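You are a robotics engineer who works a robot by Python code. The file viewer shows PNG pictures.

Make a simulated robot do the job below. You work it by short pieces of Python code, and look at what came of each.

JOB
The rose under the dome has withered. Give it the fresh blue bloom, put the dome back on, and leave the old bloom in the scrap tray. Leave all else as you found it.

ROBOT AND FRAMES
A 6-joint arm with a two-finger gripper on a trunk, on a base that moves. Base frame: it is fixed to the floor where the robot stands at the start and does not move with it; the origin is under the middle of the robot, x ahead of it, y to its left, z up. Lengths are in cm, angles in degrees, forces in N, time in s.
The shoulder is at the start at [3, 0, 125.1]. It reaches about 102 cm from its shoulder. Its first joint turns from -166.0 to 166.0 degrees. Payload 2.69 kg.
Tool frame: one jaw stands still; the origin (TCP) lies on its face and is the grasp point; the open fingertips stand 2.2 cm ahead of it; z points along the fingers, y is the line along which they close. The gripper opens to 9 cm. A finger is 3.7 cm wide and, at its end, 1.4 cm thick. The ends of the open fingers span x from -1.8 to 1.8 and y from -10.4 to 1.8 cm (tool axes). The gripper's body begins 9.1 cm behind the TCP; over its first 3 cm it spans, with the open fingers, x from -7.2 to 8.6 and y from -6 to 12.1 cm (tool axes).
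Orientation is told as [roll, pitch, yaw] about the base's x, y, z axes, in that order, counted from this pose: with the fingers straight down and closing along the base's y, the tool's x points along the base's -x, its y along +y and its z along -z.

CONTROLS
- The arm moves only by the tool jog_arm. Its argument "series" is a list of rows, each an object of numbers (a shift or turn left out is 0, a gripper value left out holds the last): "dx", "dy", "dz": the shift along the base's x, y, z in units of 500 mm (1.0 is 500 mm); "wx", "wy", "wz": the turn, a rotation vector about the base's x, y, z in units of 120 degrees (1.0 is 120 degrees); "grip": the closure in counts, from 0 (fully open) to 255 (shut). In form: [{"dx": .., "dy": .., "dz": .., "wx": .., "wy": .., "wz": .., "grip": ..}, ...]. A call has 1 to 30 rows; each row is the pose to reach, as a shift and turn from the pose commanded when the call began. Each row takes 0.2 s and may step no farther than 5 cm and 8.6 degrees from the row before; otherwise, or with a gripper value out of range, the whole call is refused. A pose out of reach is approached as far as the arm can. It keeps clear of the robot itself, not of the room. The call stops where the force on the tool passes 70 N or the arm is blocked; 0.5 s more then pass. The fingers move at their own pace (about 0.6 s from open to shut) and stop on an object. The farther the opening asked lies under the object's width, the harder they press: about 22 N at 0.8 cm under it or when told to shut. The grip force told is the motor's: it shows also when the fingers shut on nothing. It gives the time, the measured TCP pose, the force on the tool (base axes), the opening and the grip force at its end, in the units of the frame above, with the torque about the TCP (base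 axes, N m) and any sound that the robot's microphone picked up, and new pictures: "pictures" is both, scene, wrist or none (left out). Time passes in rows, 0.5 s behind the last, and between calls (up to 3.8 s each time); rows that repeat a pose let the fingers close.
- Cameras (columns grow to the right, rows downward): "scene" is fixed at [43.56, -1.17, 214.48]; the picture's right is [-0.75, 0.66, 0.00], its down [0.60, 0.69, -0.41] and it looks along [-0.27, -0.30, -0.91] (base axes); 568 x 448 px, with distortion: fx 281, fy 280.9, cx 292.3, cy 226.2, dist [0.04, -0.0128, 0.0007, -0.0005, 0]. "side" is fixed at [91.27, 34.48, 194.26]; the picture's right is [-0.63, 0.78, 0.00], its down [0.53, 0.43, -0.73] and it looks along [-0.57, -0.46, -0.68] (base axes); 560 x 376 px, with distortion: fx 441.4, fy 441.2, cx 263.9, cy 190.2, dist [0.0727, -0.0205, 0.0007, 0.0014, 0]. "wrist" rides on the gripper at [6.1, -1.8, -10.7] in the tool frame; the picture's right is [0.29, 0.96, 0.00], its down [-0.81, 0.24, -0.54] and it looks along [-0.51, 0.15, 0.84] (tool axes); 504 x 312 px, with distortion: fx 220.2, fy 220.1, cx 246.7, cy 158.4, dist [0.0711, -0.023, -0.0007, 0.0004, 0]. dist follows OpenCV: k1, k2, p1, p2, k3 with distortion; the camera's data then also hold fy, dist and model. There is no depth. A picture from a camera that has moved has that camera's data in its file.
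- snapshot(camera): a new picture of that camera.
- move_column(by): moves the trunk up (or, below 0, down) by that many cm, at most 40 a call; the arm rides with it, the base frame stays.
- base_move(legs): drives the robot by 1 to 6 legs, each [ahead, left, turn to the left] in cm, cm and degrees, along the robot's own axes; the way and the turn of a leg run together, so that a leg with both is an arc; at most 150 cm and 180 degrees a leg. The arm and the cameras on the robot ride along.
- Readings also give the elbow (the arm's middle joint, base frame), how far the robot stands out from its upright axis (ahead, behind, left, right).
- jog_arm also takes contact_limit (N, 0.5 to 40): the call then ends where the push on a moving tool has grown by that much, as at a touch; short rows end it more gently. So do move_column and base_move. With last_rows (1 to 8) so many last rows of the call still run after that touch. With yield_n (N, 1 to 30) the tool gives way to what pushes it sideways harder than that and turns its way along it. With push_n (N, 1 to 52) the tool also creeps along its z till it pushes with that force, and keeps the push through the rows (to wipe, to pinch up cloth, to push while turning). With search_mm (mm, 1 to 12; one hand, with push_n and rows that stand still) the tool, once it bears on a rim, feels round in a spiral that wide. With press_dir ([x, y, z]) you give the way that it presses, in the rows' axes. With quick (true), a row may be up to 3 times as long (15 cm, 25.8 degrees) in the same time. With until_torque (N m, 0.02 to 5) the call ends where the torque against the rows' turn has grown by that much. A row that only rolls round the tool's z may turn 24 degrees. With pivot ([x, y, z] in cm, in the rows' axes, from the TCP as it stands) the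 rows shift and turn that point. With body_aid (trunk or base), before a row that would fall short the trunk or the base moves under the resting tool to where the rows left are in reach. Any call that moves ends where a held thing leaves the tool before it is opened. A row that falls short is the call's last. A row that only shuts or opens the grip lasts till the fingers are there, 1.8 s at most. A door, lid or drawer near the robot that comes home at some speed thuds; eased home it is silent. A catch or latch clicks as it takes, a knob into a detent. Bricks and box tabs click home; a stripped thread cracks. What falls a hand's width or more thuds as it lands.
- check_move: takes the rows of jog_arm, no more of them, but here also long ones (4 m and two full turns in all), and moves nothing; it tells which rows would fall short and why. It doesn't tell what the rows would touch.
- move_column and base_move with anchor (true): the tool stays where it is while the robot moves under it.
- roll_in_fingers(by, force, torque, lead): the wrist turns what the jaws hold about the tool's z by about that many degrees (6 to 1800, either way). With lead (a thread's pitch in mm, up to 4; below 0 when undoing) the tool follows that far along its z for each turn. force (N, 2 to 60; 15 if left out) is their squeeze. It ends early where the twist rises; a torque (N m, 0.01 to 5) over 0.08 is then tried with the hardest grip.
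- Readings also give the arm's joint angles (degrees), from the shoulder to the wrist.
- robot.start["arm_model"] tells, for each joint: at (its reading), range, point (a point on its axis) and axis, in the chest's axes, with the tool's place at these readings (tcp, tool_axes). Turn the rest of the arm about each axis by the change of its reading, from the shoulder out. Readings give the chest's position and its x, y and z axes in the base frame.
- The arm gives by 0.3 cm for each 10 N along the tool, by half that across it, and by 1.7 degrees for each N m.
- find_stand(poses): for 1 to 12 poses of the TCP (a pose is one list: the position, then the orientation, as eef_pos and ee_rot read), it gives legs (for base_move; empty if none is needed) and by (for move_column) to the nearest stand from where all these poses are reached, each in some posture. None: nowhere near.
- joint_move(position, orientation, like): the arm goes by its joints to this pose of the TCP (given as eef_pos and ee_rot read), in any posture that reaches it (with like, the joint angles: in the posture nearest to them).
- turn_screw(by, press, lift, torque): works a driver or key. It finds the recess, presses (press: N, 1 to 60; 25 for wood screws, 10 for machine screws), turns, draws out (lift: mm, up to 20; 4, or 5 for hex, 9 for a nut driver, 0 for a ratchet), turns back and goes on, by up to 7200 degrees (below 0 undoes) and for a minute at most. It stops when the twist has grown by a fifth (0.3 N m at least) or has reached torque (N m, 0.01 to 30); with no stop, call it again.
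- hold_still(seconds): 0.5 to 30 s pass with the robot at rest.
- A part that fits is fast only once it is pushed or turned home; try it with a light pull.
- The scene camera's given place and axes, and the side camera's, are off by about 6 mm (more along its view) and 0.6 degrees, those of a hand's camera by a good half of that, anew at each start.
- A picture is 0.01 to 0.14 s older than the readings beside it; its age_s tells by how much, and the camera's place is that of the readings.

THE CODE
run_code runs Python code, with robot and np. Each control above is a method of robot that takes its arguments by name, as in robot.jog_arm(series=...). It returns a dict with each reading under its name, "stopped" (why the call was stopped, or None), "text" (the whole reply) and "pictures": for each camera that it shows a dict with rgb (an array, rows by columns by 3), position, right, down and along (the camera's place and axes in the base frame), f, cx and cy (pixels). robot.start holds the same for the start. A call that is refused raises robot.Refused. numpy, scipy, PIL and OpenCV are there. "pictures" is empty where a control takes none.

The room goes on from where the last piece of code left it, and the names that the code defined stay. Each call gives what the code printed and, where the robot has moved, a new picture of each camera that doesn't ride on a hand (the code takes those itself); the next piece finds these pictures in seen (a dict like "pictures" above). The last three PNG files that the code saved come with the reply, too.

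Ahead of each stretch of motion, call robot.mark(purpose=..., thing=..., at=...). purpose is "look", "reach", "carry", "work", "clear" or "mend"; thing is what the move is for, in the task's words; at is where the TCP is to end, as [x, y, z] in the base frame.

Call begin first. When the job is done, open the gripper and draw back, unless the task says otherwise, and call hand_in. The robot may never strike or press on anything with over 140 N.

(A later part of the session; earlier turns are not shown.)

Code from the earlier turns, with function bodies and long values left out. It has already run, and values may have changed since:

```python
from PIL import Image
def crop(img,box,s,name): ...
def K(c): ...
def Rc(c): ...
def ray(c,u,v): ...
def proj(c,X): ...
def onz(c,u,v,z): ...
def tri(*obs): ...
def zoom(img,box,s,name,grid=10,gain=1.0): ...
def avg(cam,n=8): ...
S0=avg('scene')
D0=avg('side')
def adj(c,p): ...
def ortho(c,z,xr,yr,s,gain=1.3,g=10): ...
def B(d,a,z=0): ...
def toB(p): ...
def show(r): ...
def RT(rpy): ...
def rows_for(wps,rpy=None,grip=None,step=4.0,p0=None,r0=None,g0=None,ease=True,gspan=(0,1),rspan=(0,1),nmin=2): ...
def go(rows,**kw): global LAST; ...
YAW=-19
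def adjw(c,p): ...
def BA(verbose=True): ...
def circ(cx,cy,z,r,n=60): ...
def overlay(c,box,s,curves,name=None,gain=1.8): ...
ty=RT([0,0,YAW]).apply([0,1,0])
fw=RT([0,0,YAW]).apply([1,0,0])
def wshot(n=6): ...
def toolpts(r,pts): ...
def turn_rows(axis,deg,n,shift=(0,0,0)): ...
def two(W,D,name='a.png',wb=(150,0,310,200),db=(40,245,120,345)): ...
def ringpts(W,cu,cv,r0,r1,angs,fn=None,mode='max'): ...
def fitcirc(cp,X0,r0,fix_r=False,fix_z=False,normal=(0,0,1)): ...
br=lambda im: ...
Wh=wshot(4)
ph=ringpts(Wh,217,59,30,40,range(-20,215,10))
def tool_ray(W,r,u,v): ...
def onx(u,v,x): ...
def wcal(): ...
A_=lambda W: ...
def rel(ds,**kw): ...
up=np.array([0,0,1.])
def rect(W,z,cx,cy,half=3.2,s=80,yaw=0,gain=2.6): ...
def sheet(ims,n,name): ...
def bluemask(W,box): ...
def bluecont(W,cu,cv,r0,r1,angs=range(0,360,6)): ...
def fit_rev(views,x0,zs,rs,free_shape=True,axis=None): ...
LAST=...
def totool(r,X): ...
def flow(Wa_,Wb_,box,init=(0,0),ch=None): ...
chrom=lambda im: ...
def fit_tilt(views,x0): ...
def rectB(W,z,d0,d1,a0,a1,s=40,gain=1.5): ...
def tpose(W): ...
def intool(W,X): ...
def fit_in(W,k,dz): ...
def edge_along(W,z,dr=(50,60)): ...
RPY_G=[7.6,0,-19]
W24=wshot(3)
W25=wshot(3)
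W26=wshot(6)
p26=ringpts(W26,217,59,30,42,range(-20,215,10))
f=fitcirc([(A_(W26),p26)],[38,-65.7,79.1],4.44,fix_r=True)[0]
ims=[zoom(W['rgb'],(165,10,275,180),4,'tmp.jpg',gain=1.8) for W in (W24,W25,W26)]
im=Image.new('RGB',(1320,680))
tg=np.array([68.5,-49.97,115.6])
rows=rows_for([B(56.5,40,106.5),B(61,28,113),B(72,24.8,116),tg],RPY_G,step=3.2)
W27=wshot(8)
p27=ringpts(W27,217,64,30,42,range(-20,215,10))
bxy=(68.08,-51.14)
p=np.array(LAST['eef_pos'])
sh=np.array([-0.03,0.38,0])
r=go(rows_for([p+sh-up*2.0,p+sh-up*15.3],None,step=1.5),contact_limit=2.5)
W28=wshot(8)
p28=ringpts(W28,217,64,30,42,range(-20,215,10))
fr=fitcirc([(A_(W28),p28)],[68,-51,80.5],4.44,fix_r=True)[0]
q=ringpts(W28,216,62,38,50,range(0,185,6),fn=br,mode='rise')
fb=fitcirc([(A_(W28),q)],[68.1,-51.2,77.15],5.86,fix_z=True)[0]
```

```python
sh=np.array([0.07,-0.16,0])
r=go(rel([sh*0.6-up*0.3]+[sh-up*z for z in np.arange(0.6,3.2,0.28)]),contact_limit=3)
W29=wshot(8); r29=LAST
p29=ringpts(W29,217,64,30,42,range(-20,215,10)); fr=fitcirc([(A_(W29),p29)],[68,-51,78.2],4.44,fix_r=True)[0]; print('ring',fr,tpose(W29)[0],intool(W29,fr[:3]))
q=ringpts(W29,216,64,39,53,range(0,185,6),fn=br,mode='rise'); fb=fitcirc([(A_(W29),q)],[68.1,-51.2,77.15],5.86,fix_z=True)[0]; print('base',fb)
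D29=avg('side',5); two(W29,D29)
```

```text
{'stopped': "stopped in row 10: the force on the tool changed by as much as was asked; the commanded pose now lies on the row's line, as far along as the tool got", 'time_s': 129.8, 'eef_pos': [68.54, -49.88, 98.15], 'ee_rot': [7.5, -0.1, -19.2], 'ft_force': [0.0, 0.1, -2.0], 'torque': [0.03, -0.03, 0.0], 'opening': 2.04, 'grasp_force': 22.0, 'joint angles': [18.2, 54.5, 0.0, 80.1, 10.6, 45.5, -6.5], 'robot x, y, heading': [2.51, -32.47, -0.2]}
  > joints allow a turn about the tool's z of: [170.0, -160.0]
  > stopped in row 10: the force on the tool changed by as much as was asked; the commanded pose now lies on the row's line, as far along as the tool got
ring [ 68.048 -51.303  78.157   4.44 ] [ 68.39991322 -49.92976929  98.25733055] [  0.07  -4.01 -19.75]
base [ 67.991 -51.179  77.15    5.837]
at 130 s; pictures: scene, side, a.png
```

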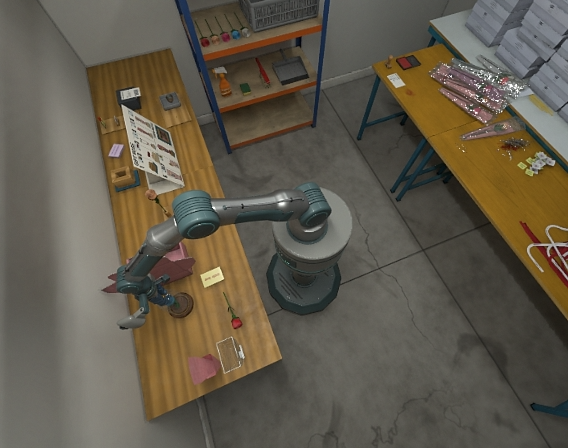

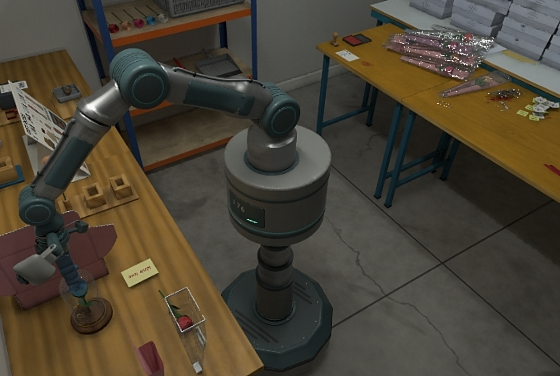

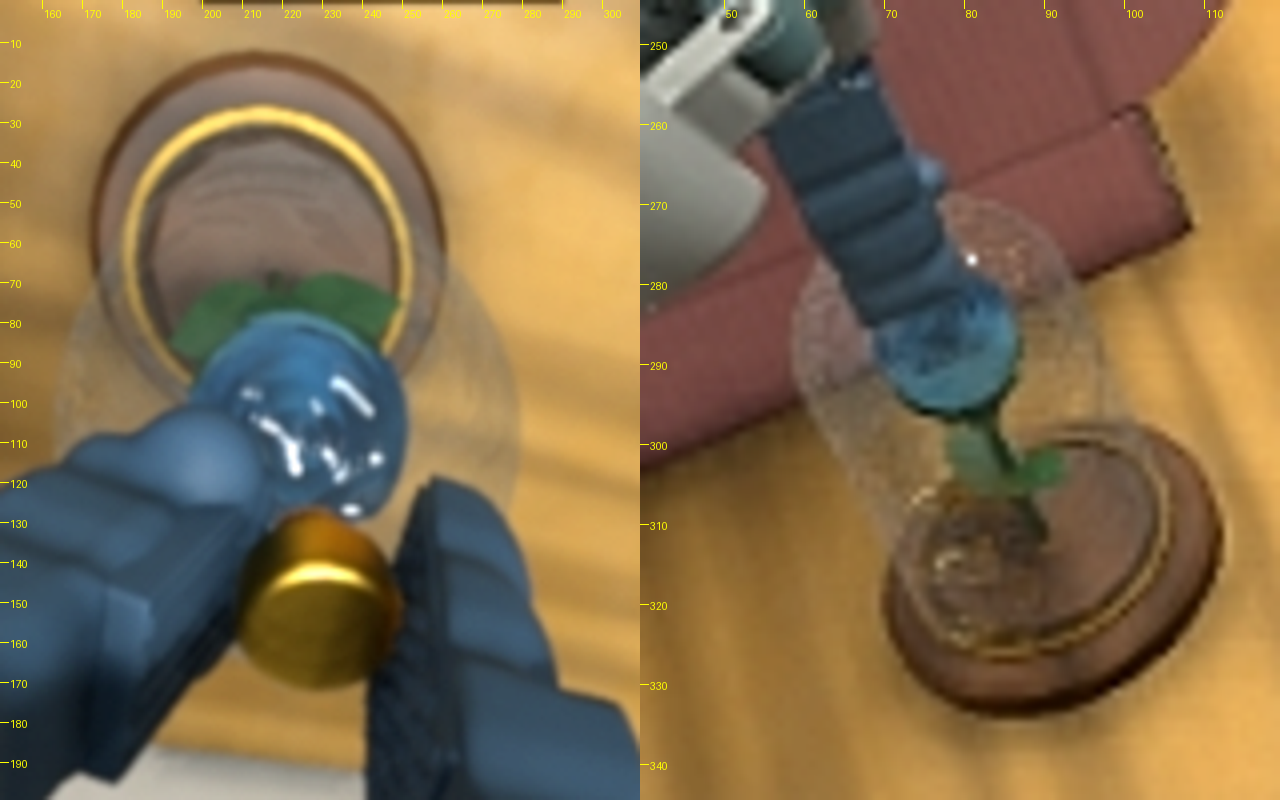

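```python
end=B(63,25,110)
robot.mark(purpose='clear',thing='dome',at=[float(x) for x in end])
r=go([{'dz':-0.08/50,'grip':185},{'dz':-0.08/50,'grip':150},{'dz':-0.08/50,'grip':140}])
p=np.array(LAST['eef_pos'])
r=go(rows_for([p+ty*0.5+up*1.2,p+ty*0.8+up*5.5,B(74,24.3,108),end],[0,0,YAW],grip=0,g0=140,gspan=(0.35,1),rspan=(0.2,0.8),step=3.2))
W30=wshot(8); D30=avg('side',8); S30=avg('scene',8)
zoom(W30['rgb'],(160,90,260,225),6,'a.png',gain=1.8)
ims=[zoom(D['rgb'],(50,258,120,340),9,'tmp.jpg',gain=1.9) for D in (D0,D30)]
im=Image.new('RGB',(1260,738));[im.paste(i,(630*k,0)) for k,i in enumerate(ims)];im.save('b.png')
a=S0['rgb'][40:430,70:300]; b=S30['rgb'][40:430,70:300]
dif=np.clip(np.abs(a.astype(int)-b.astype(int))*4,0,255).astype(np.uint8)
Image.fromarray(np.hstack([a,b,dif])).resize((1380,780),Image.BICUBIC).save('c.png')
```

```text
{'stopped': None, 'time_s': 130.9, 'eef_pos': [68.48, -49.87, 98.01], 'ee_rot': [7.6, 0.1, -19.2], 'ft_force': [0.3, 0.9, 0.6], 'torque': [0.01, 0.02, 0.04], 'opening': 4.05, 'grasp_force': 0.1, 'joint angles': [18.2, 54.6, 0.0, 80.0, 10.7, 45.7, -6.6], 'robot x, y, heading': [2.51, -32.47, -0.2]}
  > mean force: [0.39, 0.23, 0.74]
  > joints allow a turn about the tool's z of: [170.0, -160.0]
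{'stopped': None, 'time_s': 133.5, 'eef_pos': [51.48, -44.11, 110.04], 'ee_rot': [-0.3, -0.2, -18.8], 'ft_force': [0.3, -0.4, 0.4], 'torque': [0.02, 0.01, 0.02], 'opening': 8.97, 'grasp_force': 0.0, 'joint angles': [14.1, 24.1, 0.0, 116.7, -0.3, 38.9, 4.9], 'robot x, y, heading': [2.51, -32.47, -0.2]}
  > joints allow a turn about the tool's z of: [160.0, -170.0]
at 134 s; pictures: scene, side, a.png, b.png, c.png
```

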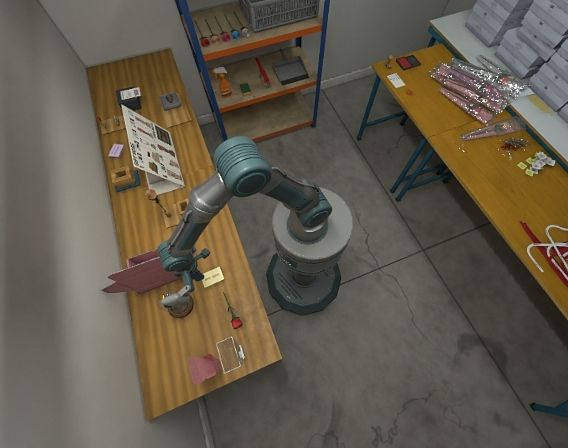

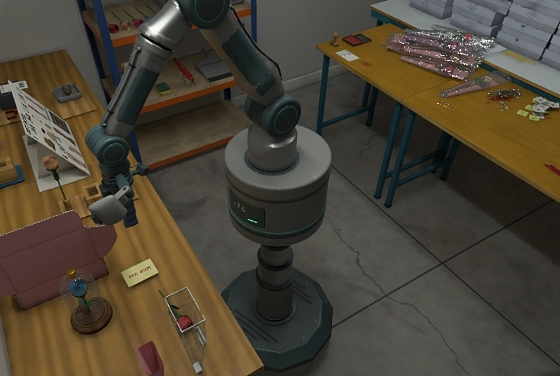

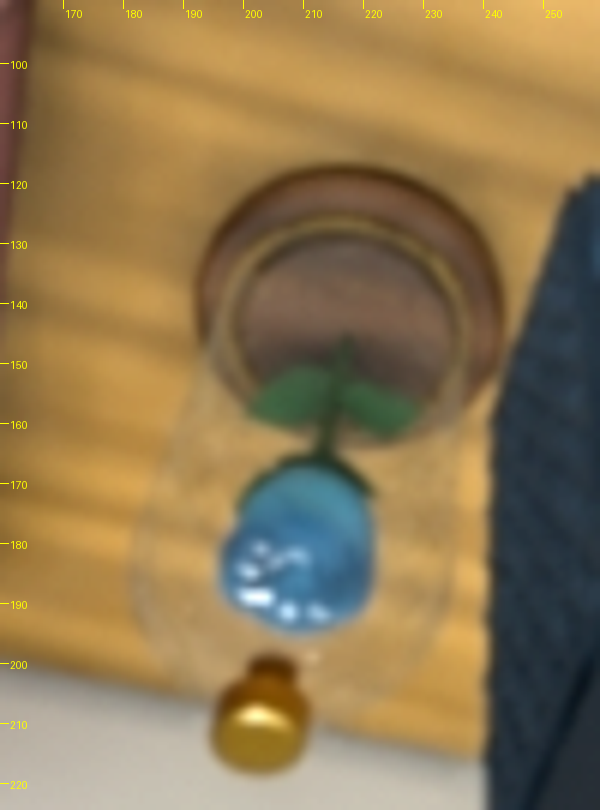

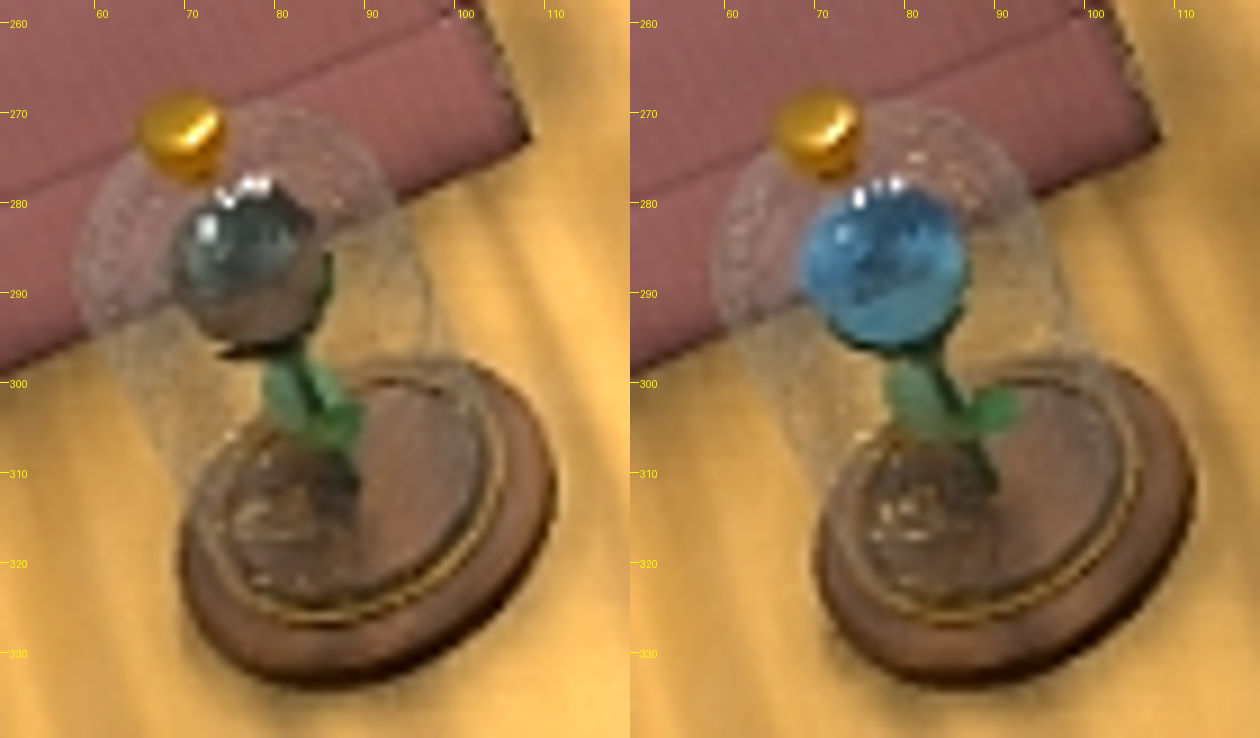

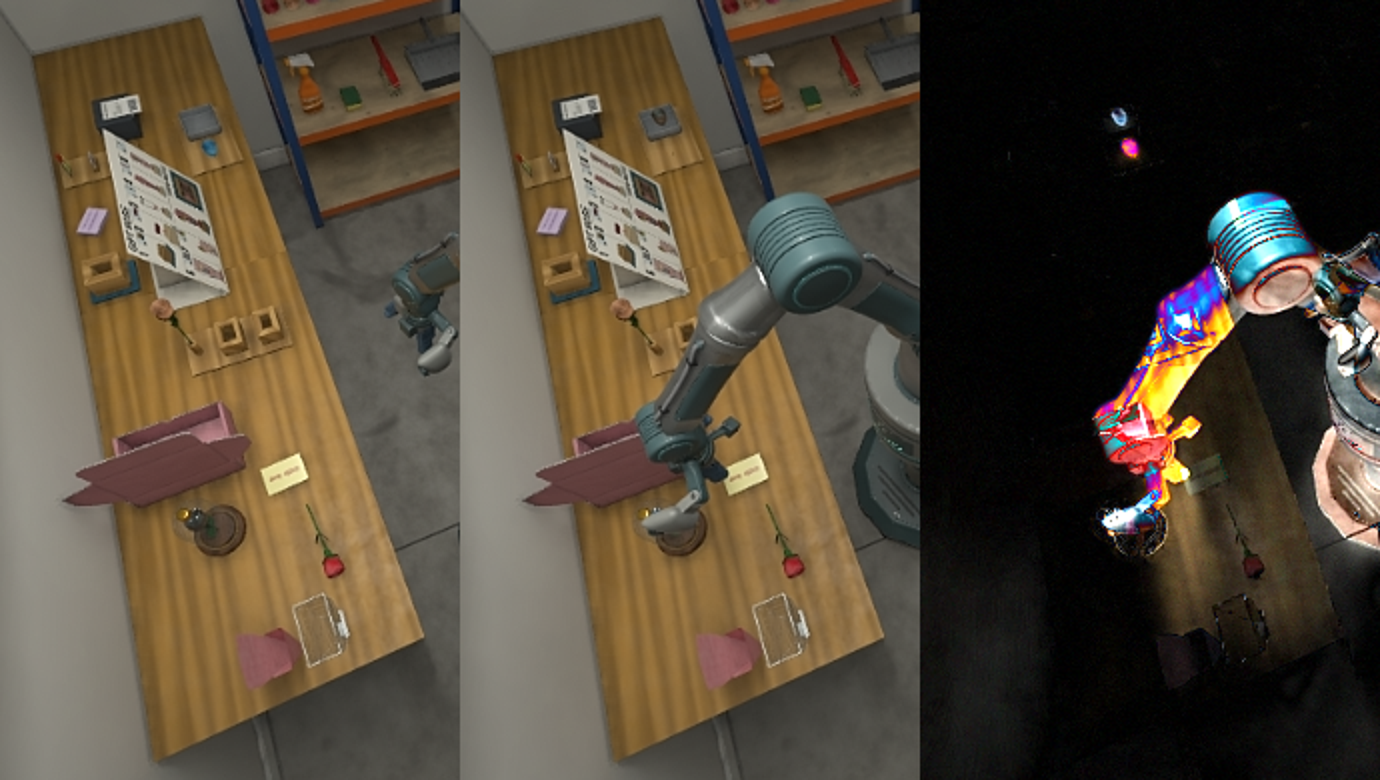

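Request:
hand_in()

```text
Handed in.
```

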